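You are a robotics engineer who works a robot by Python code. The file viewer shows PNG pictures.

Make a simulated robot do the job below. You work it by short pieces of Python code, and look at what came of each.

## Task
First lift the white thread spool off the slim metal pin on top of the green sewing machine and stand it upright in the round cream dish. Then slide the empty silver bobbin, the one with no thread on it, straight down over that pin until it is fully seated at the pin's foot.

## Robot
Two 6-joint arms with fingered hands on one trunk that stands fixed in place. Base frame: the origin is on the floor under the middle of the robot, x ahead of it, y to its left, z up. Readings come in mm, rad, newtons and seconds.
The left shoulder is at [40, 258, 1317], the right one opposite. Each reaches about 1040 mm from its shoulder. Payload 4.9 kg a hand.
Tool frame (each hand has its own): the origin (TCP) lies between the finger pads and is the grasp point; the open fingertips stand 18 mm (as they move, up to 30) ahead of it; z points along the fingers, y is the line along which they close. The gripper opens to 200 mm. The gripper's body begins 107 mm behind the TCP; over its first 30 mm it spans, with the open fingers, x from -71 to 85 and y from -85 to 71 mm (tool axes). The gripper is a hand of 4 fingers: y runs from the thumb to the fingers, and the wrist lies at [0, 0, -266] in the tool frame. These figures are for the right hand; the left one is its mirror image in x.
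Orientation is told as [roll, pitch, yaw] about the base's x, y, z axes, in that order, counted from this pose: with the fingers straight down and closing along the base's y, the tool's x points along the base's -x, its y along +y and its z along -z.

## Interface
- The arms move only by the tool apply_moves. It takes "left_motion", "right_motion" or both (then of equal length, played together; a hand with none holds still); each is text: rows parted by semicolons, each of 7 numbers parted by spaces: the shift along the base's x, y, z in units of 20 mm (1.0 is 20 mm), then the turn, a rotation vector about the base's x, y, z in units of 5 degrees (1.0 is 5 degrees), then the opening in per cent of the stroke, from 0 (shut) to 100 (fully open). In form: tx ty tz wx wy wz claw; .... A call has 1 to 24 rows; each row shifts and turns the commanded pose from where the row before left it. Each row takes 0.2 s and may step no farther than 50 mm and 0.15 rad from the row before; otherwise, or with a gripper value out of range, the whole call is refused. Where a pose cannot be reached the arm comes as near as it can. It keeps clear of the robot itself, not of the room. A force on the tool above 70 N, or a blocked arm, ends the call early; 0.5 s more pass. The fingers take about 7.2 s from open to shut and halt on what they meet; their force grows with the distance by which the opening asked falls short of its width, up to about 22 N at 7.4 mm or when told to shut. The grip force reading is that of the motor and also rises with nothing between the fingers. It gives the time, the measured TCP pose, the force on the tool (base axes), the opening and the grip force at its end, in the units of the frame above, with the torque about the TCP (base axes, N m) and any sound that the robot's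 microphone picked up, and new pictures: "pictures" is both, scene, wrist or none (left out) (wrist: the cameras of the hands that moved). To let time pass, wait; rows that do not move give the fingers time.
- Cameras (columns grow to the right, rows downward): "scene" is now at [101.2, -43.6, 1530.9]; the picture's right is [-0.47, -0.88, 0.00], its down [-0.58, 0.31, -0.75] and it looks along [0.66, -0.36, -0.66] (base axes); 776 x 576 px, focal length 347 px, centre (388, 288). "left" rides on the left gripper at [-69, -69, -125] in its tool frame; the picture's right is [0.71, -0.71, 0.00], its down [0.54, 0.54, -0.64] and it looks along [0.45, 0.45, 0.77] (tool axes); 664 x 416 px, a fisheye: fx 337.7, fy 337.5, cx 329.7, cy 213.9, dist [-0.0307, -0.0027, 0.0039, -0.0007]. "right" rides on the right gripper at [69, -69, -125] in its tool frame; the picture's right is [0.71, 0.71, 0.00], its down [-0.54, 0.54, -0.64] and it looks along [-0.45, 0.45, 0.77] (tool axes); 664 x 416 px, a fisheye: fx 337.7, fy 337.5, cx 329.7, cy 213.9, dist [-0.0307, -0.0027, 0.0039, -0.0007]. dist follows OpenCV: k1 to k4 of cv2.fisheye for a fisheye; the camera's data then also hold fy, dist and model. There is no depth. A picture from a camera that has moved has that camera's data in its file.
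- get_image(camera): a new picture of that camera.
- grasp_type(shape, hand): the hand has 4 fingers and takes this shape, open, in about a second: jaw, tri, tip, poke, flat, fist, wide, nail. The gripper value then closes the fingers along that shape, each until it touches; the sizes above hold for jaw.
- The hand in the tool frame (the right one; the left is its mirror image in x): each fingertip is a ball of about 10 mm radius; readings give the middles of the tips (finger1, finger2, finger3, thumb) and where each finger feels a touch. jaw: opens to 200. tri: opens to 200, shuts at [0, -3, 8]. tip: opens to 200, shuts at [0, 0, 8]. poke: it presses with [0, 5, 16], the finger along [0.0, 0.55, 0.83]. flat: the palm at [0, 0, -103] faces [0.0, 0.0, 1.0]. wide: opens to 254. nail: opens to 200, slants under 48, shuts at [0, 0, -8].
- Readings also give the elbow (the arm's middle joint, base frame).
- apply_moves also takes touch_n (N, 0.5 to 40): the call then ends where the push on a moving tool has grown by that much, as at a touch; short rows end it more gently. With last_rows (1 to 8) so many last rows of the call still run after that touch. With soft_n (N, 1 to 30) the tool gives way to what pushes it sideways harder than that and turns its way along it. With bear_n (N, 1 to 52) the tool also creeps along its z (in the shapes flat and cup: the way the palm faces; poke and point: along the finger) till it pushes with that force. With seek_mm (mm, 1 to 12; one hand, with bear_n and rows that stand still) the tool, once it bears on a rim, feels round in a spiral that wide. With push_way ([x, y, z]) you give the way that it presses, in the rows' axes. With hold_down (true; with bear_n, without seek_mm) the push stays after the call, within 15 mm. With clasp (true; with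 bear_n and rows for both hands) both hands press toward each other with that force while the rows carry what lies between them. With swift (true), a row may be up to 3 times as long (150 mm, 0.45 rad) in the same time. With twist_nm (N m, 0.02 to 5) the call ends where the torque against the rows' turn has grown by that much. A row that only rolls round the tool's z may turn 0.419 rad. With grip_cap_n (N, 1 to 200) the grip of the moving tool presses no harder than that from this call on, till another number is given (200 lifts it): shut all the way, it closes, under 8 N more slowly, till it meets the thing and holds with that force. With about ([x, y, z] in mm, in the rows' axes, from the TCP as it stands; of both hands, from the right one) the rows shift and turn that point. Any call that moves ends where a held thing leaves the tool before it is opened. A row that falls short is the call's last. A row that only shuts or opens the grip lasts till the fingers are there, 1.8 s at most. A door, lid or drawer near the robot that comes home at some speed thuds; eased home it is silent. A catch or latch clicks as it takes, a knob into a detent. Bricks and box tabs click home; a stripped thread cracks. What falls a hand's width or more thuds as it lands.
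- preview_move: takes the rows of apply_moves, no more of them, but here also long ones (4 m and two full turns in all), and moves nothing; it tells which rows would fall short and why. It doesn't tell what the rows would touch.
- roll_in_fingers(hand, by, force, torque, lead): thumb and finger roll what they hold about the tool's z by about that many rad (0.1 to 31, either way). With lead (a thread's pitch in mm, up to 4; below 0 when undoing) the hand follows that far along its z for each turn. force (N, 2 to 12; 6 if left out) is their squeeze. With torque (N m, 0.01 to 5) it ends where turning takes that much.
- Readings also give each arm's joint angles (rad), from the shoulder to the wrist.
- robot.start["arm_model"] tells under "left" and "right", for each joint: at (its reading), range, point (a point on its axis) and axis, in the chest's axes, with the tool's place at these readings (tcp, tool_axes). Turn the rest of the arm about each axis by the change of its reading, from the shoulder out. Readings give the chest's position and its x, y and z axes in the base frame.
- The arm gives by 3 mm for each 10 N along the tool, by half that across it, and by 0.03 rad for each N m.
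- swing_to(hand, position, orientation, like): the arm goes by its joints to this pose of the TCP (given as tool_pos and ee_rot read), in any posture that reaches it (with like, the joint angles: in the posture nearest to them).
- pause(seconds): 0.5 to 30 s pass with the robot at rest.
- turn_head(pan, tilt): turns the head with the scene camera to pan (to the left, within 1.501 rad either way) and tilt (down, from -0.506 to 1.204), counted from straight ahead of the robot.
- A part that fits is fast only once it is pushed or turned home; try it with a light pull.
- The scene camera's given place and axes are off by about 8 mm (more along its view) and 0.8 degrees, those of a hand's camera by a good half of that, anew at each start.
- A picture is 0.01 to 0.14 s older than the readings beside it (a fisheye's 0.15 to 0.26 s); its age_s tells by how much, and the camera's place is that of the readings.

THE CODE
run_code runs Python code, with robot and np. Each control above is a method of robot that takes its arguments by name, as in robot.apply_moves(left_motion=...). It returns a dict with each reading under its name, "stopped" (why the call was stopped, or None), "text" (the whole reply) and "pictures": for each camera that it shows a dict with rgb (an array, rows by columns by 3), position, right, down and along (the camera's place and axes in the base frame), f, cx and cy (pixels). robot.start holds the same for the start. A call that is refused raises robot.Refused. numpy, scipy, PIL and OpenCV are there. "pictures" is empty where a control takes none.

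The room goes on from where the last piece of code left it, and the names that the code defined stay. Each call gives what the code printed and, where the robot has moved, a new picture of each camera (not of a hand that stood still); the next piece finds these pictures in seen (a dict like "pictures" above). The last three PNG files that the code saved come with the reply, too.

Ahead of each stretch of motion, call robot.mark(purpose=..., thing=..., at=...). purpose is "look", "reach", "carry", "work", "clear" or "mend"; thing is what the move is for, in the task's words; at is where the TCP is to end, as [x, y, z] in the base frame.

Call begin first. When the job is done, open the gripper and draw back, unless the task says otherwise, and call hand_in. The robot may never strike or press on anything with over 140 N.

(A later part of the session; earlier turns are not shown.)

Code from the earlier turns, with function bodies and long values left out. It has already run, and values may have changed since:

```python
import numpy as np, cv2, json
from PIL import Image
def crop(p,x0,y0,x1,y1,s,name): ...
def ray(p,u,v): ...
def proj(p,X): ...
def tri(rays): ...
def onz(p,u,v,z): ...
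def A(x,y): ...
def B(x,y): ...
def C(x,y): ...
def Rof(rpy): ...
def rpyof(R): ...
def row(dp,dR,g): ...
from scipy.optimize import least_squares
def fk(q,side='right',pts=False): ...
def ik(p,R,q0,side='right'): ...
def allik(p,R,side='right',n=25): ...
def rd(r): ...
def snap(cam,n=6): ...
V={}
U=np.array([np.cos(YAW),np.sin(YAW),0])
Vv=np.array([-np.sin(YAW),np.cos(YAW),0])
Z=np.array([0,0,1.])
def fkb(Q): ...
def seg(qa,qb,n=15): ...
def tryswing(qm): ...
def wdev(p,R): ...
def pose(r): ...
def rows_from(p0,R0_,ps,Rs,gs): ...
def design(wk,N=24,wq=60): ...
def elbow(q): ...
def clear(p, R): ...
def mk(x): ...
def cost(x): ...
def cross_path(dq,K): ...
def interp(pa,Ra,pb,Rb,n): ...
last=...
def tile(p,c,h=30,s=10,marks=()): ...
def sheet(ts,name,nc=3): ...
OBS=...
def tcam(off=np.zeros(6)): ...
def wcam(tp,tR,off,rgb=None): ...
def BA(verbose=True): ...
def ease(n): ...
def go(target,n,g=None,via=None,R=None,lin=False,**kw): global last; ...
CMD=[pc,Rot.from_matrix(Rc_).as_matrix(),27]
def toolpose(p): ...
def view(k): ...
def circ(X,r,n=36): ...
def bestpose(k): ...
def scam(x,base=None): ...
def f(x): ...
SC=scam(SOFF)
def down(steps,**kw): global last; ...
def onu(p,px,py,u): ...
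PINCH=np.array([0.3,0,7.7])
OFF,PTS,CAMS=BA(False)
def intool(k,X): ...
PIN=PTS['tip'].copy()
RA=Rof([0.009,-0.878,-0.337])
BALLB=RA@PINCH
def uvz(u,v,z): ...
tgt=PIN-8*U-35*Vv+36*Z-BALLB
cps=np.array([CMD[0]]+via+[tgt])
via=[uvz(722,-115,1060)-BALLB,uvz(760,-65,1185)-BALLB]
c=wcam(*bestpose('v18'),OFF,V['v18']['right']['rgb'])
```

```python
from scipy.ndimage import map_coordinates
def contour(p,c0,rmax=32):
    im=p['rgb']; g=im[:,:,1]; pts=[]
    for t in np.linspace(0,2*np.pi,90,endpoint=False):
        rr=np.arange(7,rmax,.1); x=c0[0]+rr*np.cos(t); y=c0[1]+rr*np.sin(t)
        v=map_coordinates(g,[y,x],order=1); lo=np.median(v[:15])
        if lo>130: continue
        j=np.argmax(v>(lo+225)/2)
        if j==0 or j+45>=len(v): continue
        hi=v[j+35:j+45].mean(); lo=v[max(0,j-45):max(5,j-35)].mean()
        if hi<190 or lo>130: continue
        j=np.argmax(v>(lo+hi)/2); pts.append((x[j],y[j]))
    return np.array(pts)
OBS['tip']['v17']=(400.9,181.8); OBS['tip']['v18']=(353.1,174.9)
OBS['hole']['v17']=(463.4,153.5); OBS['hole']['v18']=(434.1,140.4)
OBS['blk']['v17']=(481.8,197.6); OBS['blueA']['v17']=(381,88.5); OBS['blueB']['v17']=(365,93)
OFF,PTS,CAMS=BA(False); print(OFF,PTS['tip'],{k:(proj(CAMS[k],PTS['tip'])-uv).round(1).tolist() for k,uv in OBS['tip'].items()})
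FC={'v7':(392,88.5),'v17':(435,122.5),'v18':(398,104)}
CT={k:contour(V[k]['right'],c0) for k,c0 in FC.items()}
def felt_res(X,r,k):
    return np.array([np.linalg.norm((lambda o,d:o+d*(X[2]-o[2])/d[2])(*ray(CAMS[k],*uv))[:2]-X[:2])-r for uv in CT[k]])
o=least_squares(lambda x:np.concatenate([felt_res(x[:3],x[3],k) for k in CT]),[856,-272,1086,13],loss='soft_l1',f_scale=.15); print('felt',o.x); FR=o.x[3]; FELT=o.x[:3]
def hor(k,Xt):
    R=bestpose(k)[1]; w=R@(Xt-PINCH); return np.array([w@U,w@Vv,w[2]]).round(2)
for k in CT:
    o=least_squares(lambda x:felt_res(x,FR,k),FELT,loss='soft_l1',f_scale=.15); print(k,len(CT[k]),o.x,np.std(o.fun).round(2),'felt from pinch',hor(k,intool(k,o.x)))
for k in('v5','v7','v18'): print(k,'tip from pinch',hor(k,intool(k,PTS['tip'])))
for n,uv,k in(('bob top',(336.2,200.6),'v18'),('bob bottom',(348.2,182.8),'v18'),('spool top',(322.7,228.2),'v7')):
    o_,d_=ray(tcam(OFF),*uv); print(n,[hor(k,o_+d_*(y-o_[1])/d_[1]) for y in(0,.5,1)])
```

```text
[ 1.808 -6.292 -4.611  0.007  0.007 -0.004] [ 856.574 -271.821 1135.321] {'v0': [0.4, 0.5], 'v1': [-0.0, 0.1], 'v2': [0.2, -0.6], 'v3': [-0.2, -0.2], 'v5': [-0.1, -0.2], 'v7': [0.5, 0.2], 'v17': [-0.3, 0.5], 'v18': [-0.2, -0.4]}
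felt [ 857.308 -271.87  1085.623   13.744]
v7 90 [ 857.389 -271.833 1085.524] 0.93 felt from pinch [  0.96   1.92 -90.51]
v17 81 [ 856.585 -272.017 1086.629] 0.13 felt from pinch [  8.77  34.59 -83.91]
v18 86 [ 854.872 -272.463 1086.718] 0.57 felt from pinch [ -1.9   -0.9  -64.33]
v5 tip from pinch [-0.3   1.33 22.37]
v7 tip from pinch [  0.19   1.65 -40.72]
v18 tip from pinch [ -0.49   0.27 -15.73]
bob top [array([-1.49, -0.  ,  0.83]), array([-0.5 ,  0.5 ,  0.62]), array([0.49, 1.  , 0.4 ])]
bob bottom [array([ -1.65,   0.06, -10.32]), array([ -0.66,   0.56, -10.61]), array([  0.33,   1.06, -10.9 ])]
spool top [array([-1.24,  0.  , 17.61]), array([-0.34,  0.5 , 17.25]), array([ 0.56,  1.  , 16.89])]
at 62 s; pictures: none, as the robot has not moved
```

```python
for k in CT:
    d=CT[k]-FC[k]; a=np.array(OBS['tip'][k])-FC[k]; cs=d@a/np.linalg.norm(d,axis=1)/np.linalg.norm(a); CT[k]=CT[k][cs<.72]
o=least_squares(lambda x:np.concatenate([felt_res(x[:3],x[3],k) for k in CT]),[856,-272,1086,13],loss='soft_l1',f_scale=.15); print('felt',o.x); FR=o.x[3]; FELT=o.x[:3]
for k in CT:
    o=least_squares(lambda x:felt_res(x,FR,k),FELT,loss='soft_l1',f_scale=.15); print(k,len(CT[k]),o.x,np.std(o.fun).round(2),'felt from pinch',hor(k,intool(k,o.x)),hor(k,intool(k,FELT)))
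```

```text
felt [ 857.327 -271.868 1085.627   13.755]
v7 69 [ 857.448 -271.82  1085.481] 0.06 felt from pinch [  1.01   1.95 -90.56] [  0.91   1.86 -90.41]
v17 68 [ 857.116 -271.859 1086.269] 0.11 felt from pinch [  9.22  34.91 -84.27] [  9.43  34.97 -84.91]
v18 68 [ 855.438 -272.388 1086.354] 0.08 felt from pinch [ -1.38  -0.65 -64.7 ] [  0.23   0.45 -65.42]
at 62 s; pictures: none, as the robot has not moved
```

```python
robot.mark(purpose='work',thing='empty silver bobbin',at=(CMD[0]-53.5*Z).tolist())
r=down([1,1.2,1,.8,.6,.6,.6,.7,.9,1.2,1.4],touch_n=1.8)
view('v19')
sheet([tile(V[k]['right'],(346,184),h=30,s=14) for k in('v18','v19')],'b.png')
```

```text
None t 64.6 pos [851.0, -269.9, 1145.2] rot [0.008, -0.876, -0.337] F [0.3, 0.0, 0.3] w 18.1 g 4.2 
 tips [[127.2, -0.1, -0.4], [-0.3, 18.5, 8.5], [-129.1, 0.1, -1.2], [-0.3, -17.8, 8.8]] q [0.812, -0.119, 0.0, 1.456, 0.152, -1.712, -0.777]
v19 cam-tcp [ 850.  -272.  1146.3] [ 0.009 -0.876 -0.338] read [851.0, -269.9, 1145.2] cmd [ 851.  -270.3 1146.5]
b.png [(316, 154), (316, 154)]
at 65 s; pictures: scene, right, b.png
```

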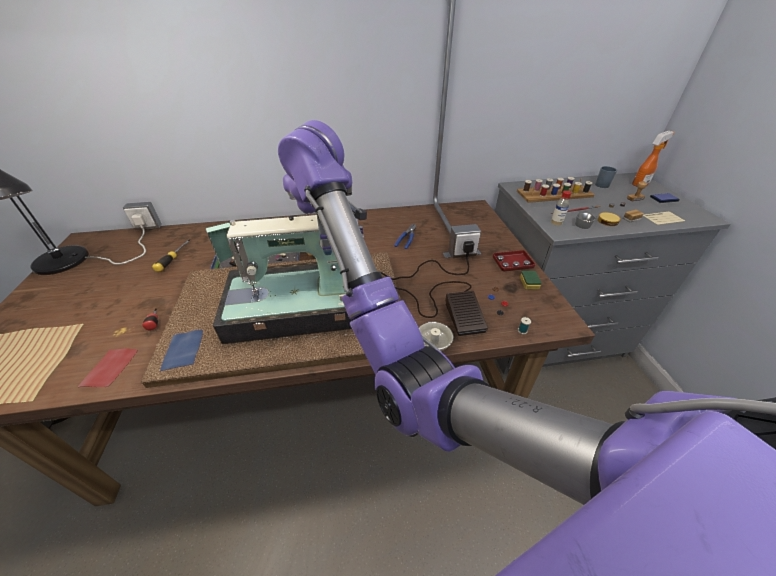

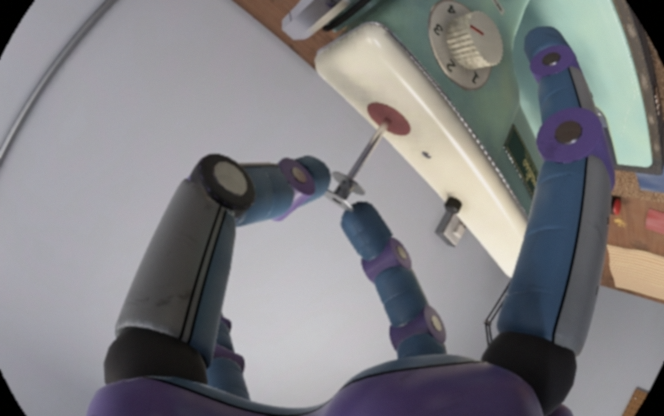

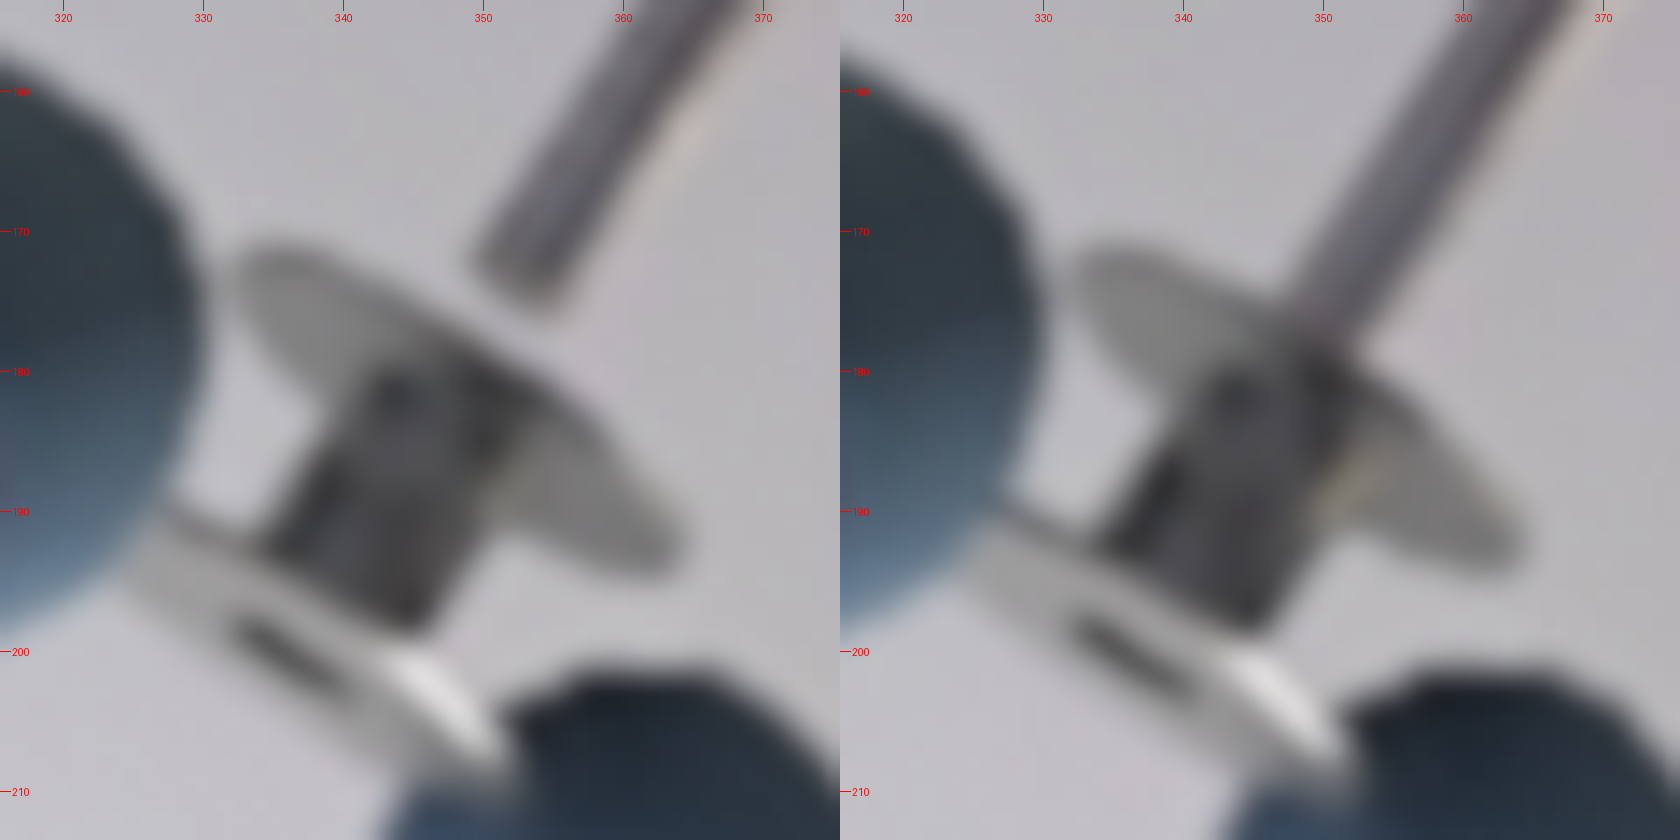

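```python
print('wheel top',onu(SC,*A(820,172),898),onu(SC,*A(820,172),915),'wheel bottom',onu(SC,*A(835,358),880),'hub',onu(SC,*A(855,263),898))
o_,d_=ray(tcam(OFF),231,181); K=o_+d_*(13-o_[0])/d_[0]; print('knuckle',K, hor('v19',K*[0,1,1]))
```

```text
wheel top (array([ 832.7, -340.1, 1089.1]), -52) (array([ 848.5, -346.4, 1079.7]), -53) wheel bottom (array([ 815.9, -333.7,  988.5]), -51) hub (array([ 828. , -353.9, 1034.5]), -66)
knuckle [ 13.    -57.986 -50.064] [-44.25 -58.17  36.85]
at 65 s; pictures: none, as the robot has not moved
```

```python
r=down([1.5,2.5,3,3.5,3.5,3.5,3.5,3.5,3.5,3.5,3,2.5,2,1.5,1,.8,.7,.7,.7,.7,.7,.7,.7],touch_n=2.5)
view('v20')
print(last['text'][last['text'].find('right_tool'):][:500])
sheet([tile(V['v20']['right'],(335,200),h=80,s=7)],'b.png')
```

```text
stopped in row 22 (right hand): the force on the tool changed by as much as was asked; the commanded pose now lies on the row's line, as far along as the tool got t 69.6 pos [851.0, -270.3, 1101.8] rot [0.008, -0.878, -0.337] F [1.3, -0.3, 2.0] w 16.7 g 4.9 
 tips [[124.2, 0.1, 2.4], [-0.3, 18.5, 8.5], [-131.9, -0.4, -2.3], [0.1, -16.5, 7.8]] q [0.744, -0.117, 0.0, 1.449, 0.108, -1.616, -0.798]
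v20 cam-tcp [ 849.  -271.6 1100.6] [ 0.008 -0.879 -0.337] read [851.0, -270.3, 1101.8] cmd [ 851.  -270.3 1101.8]
right_tool_pos: [851.0, -270.3, 1101.8]
right_ee_rot: [0.008, -0.878, -0.337]
right_contact_force: [1.3, -0.3, 2.0]
right_torque: [-0.02, -0.02, 0.01]
right_width: 16.7
right_grasp_force: 4.9
right_shape: tip
right_fingertips: [[124.2, 0.1, 2.4], [-0.3, 18.5, 8.5], [-131.9, -0.4, -2.3], [0.1, -16.5, 7.8]]
right_touch: [-, [0.1, 9.3, 8.3], -, [-1.0, -9.6, 8.0]]
right_joint angles: [0.744, -0.117, 0.0, 1.449, 0.108, -1.616, -0.798]
right_elbow: [316.4, -216.4, 1062.6]
right joints allow a turn abo
b.png [(255, 120)]
at 70 s; pictures: scene, right, b.png
```

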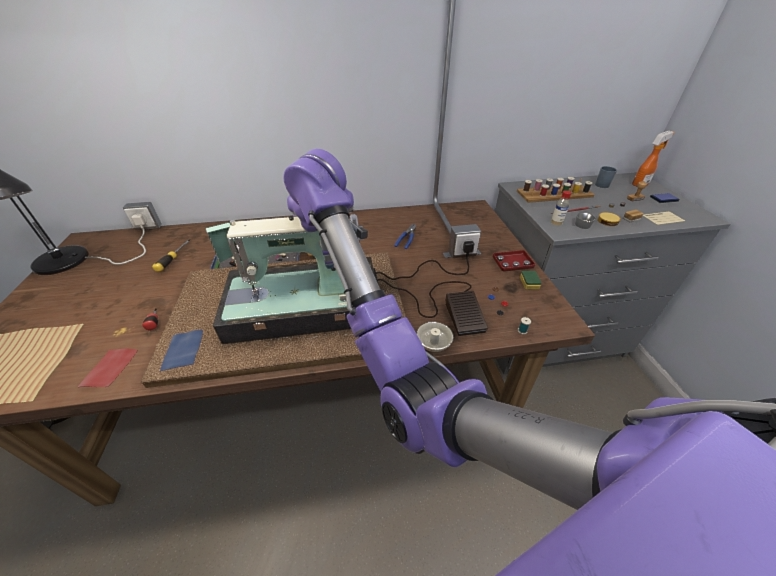

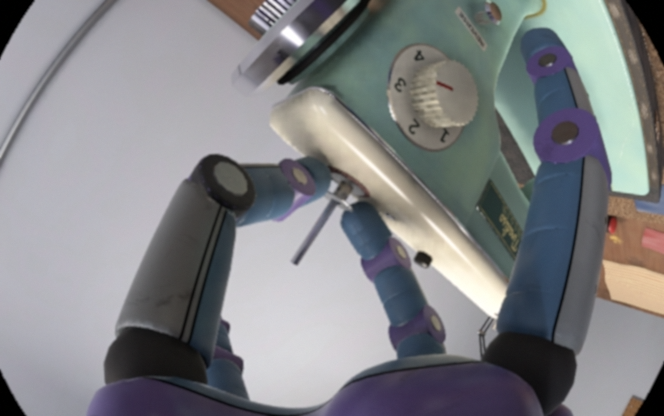

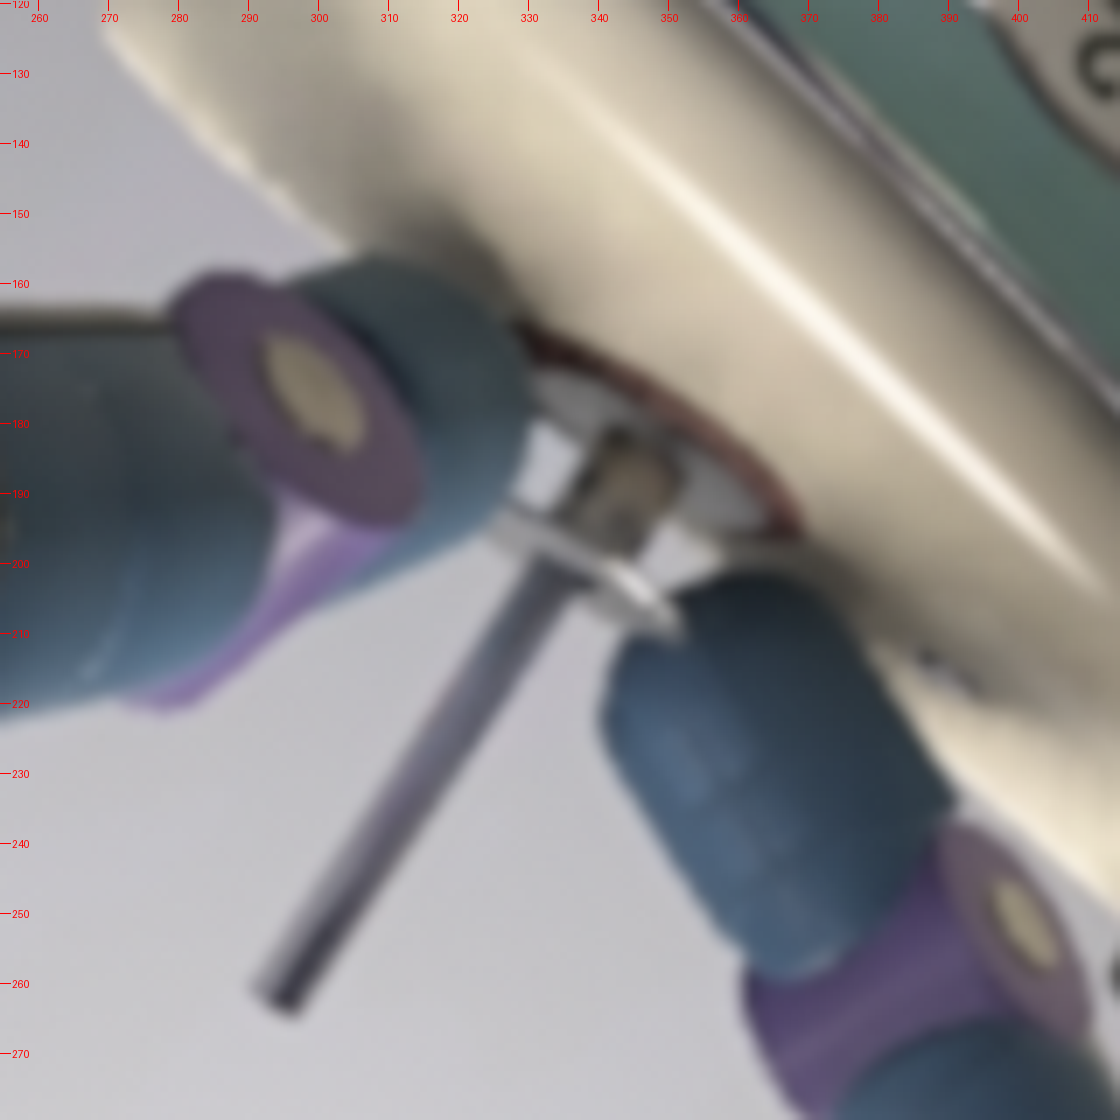

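```python
end=CMD[0]-95*U+105*Z-45*Vv
robot.mark(purpose='clear',thing='empty silver bobbin',at=end.tolist())
go(CMD[0]+0.5*Z,3,g=20)
go(end,11,via=[CMD[0]+25*Z-10*U,CMD[0]+70*Z-60*U])
view('v21')
c=wcam(*bestpose('v21'),OFF,V['v21']['right']['rgb'])
sheet([tile(c,proj(c,FELT+15*Z),h=45,s=10,marks=[proj(c,x) for x in circ(FELT+11.5*Z,10.2)])],'a.png')
crop(V['v21']['scene'],290,185,470,365,6,'b.png')
d=np.abs(V['v21']['scene']['rgb']-V['start']['scene']['rgb']).max(2)
Image.fromarray(np.clip(d*4,0,255).astype(np.uint8)).save('c.png')
```

```text
None t 71.2 pos [851.0, -270.3, 1102.1] rot [0.008, -0.878, -0.337] F [-0.2, 0.2, -0.1] w 40.2 g 0.1 
 tips [[143.0, 0.0, -10.1], [0.5, 29.2, 8.1], [-143.8, -0.3, -11.9], [0.1, -30.1, 8.8]] q [0.745, -0.117, 0.0, 1.449, 0.108, -1.618, -0.798]
None t 73.9 pos [747.3, -283.4, 1209.0] rot [0.008, -0.878, -0.337] F [0.5, -0.1, -0.4] w 40.5 g 0.1 
 tips [[146.3, 0.0, -12.6], [0.5, 29.2, 8.1], [-143.9, 0.3, -11.4], [0.4, -29.2, 8.5]] q [0.726, -0.134, 0.0, 1.845, 0.333, -2.105, -0.703]
v21 cam-tcp [ 745.5 -285.2 1207.3] [ 0.007 -0.877 -0.335] read [747.3, -283.4, 1209.0] cmd [ 746.5 -282.  1206.8]
a.png [(338, 79)]
at 74 s; pictures: scene, right, a.png, b.png, c.png
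```

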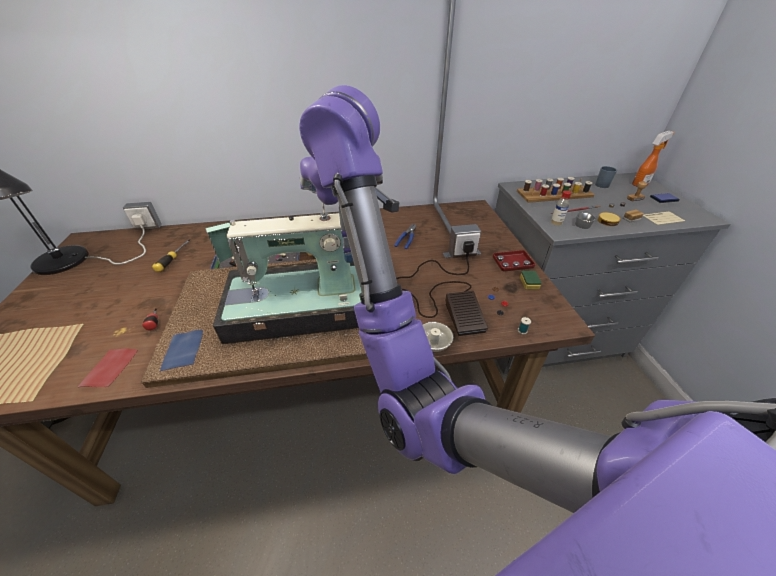

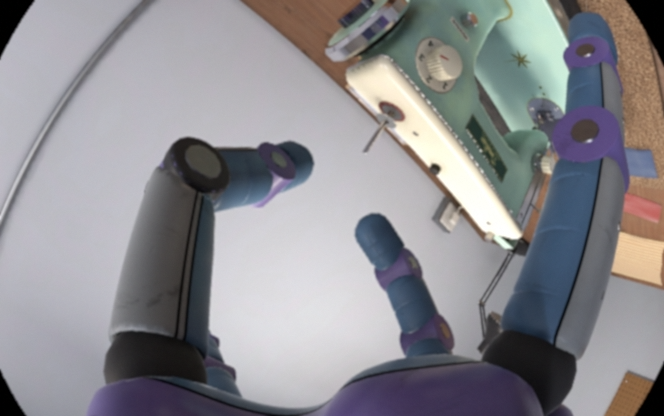

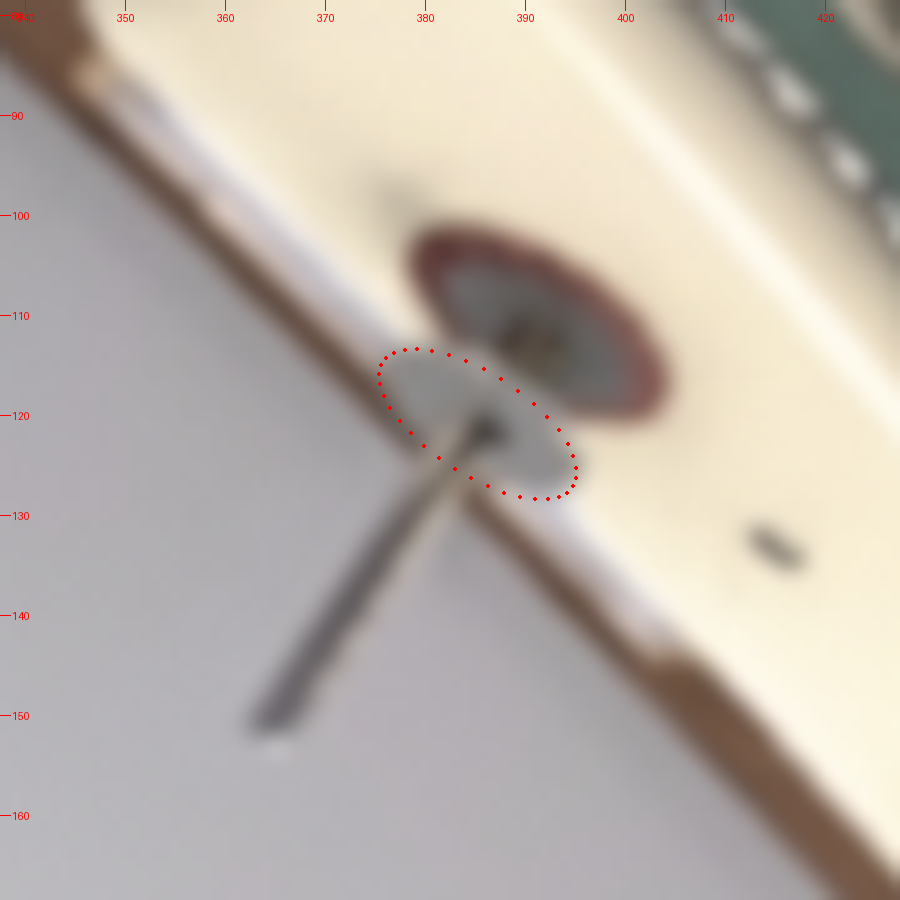

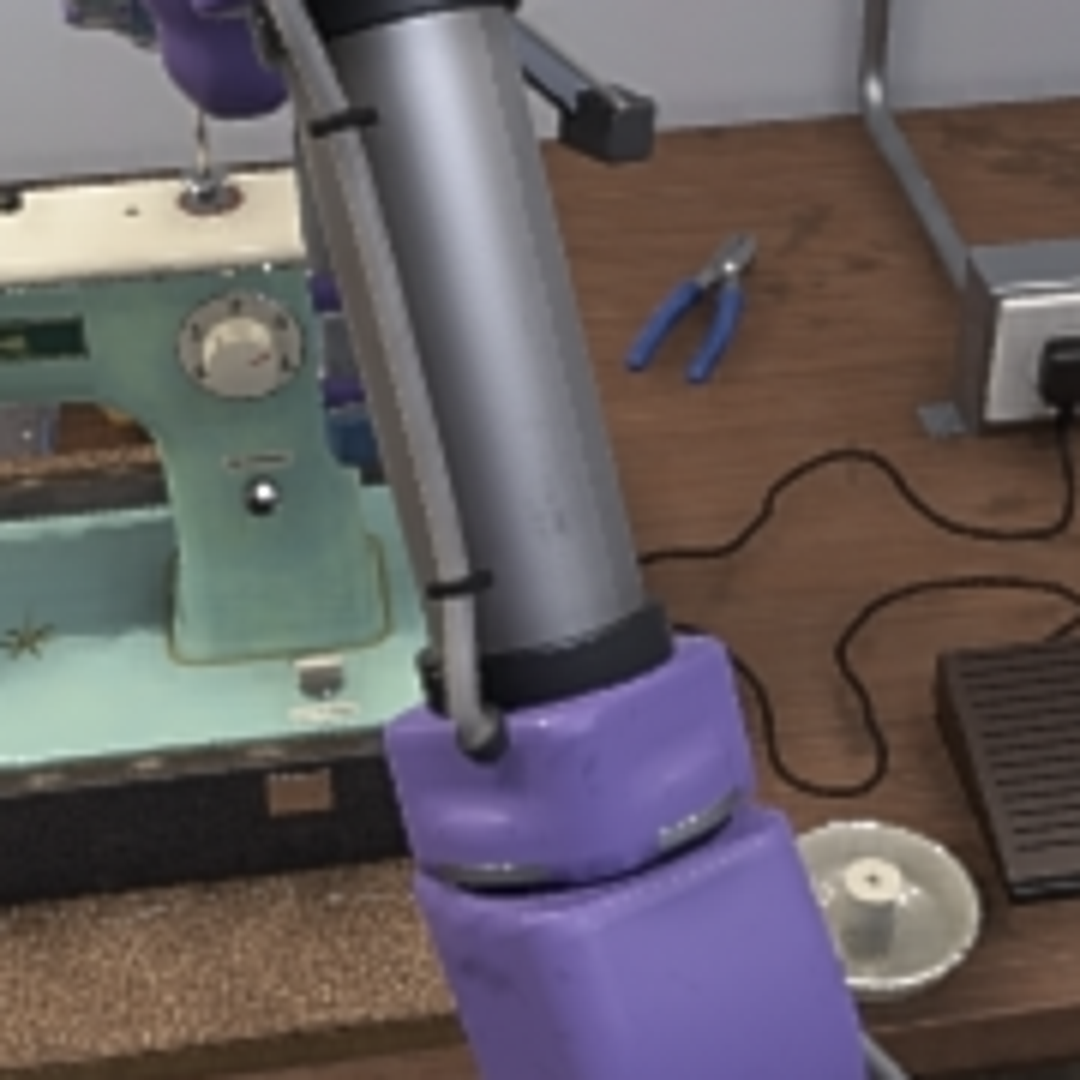

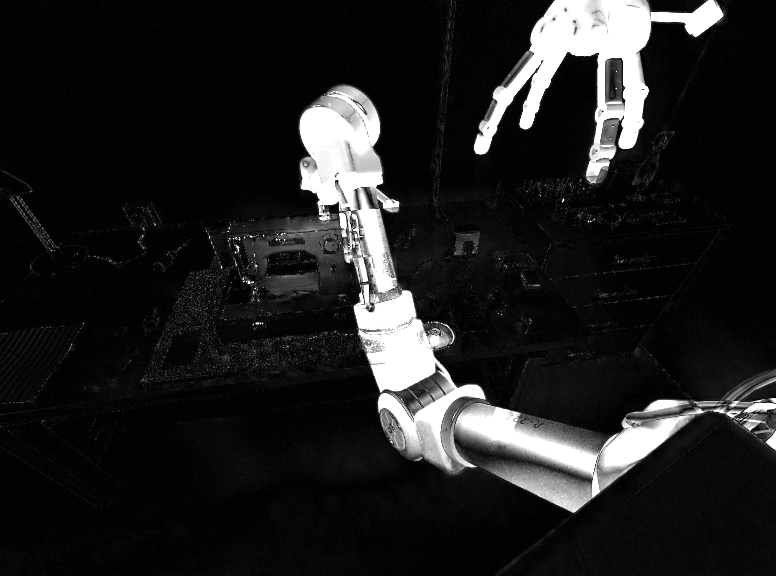

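Request:
hand_in()

```text
Handed in.
```

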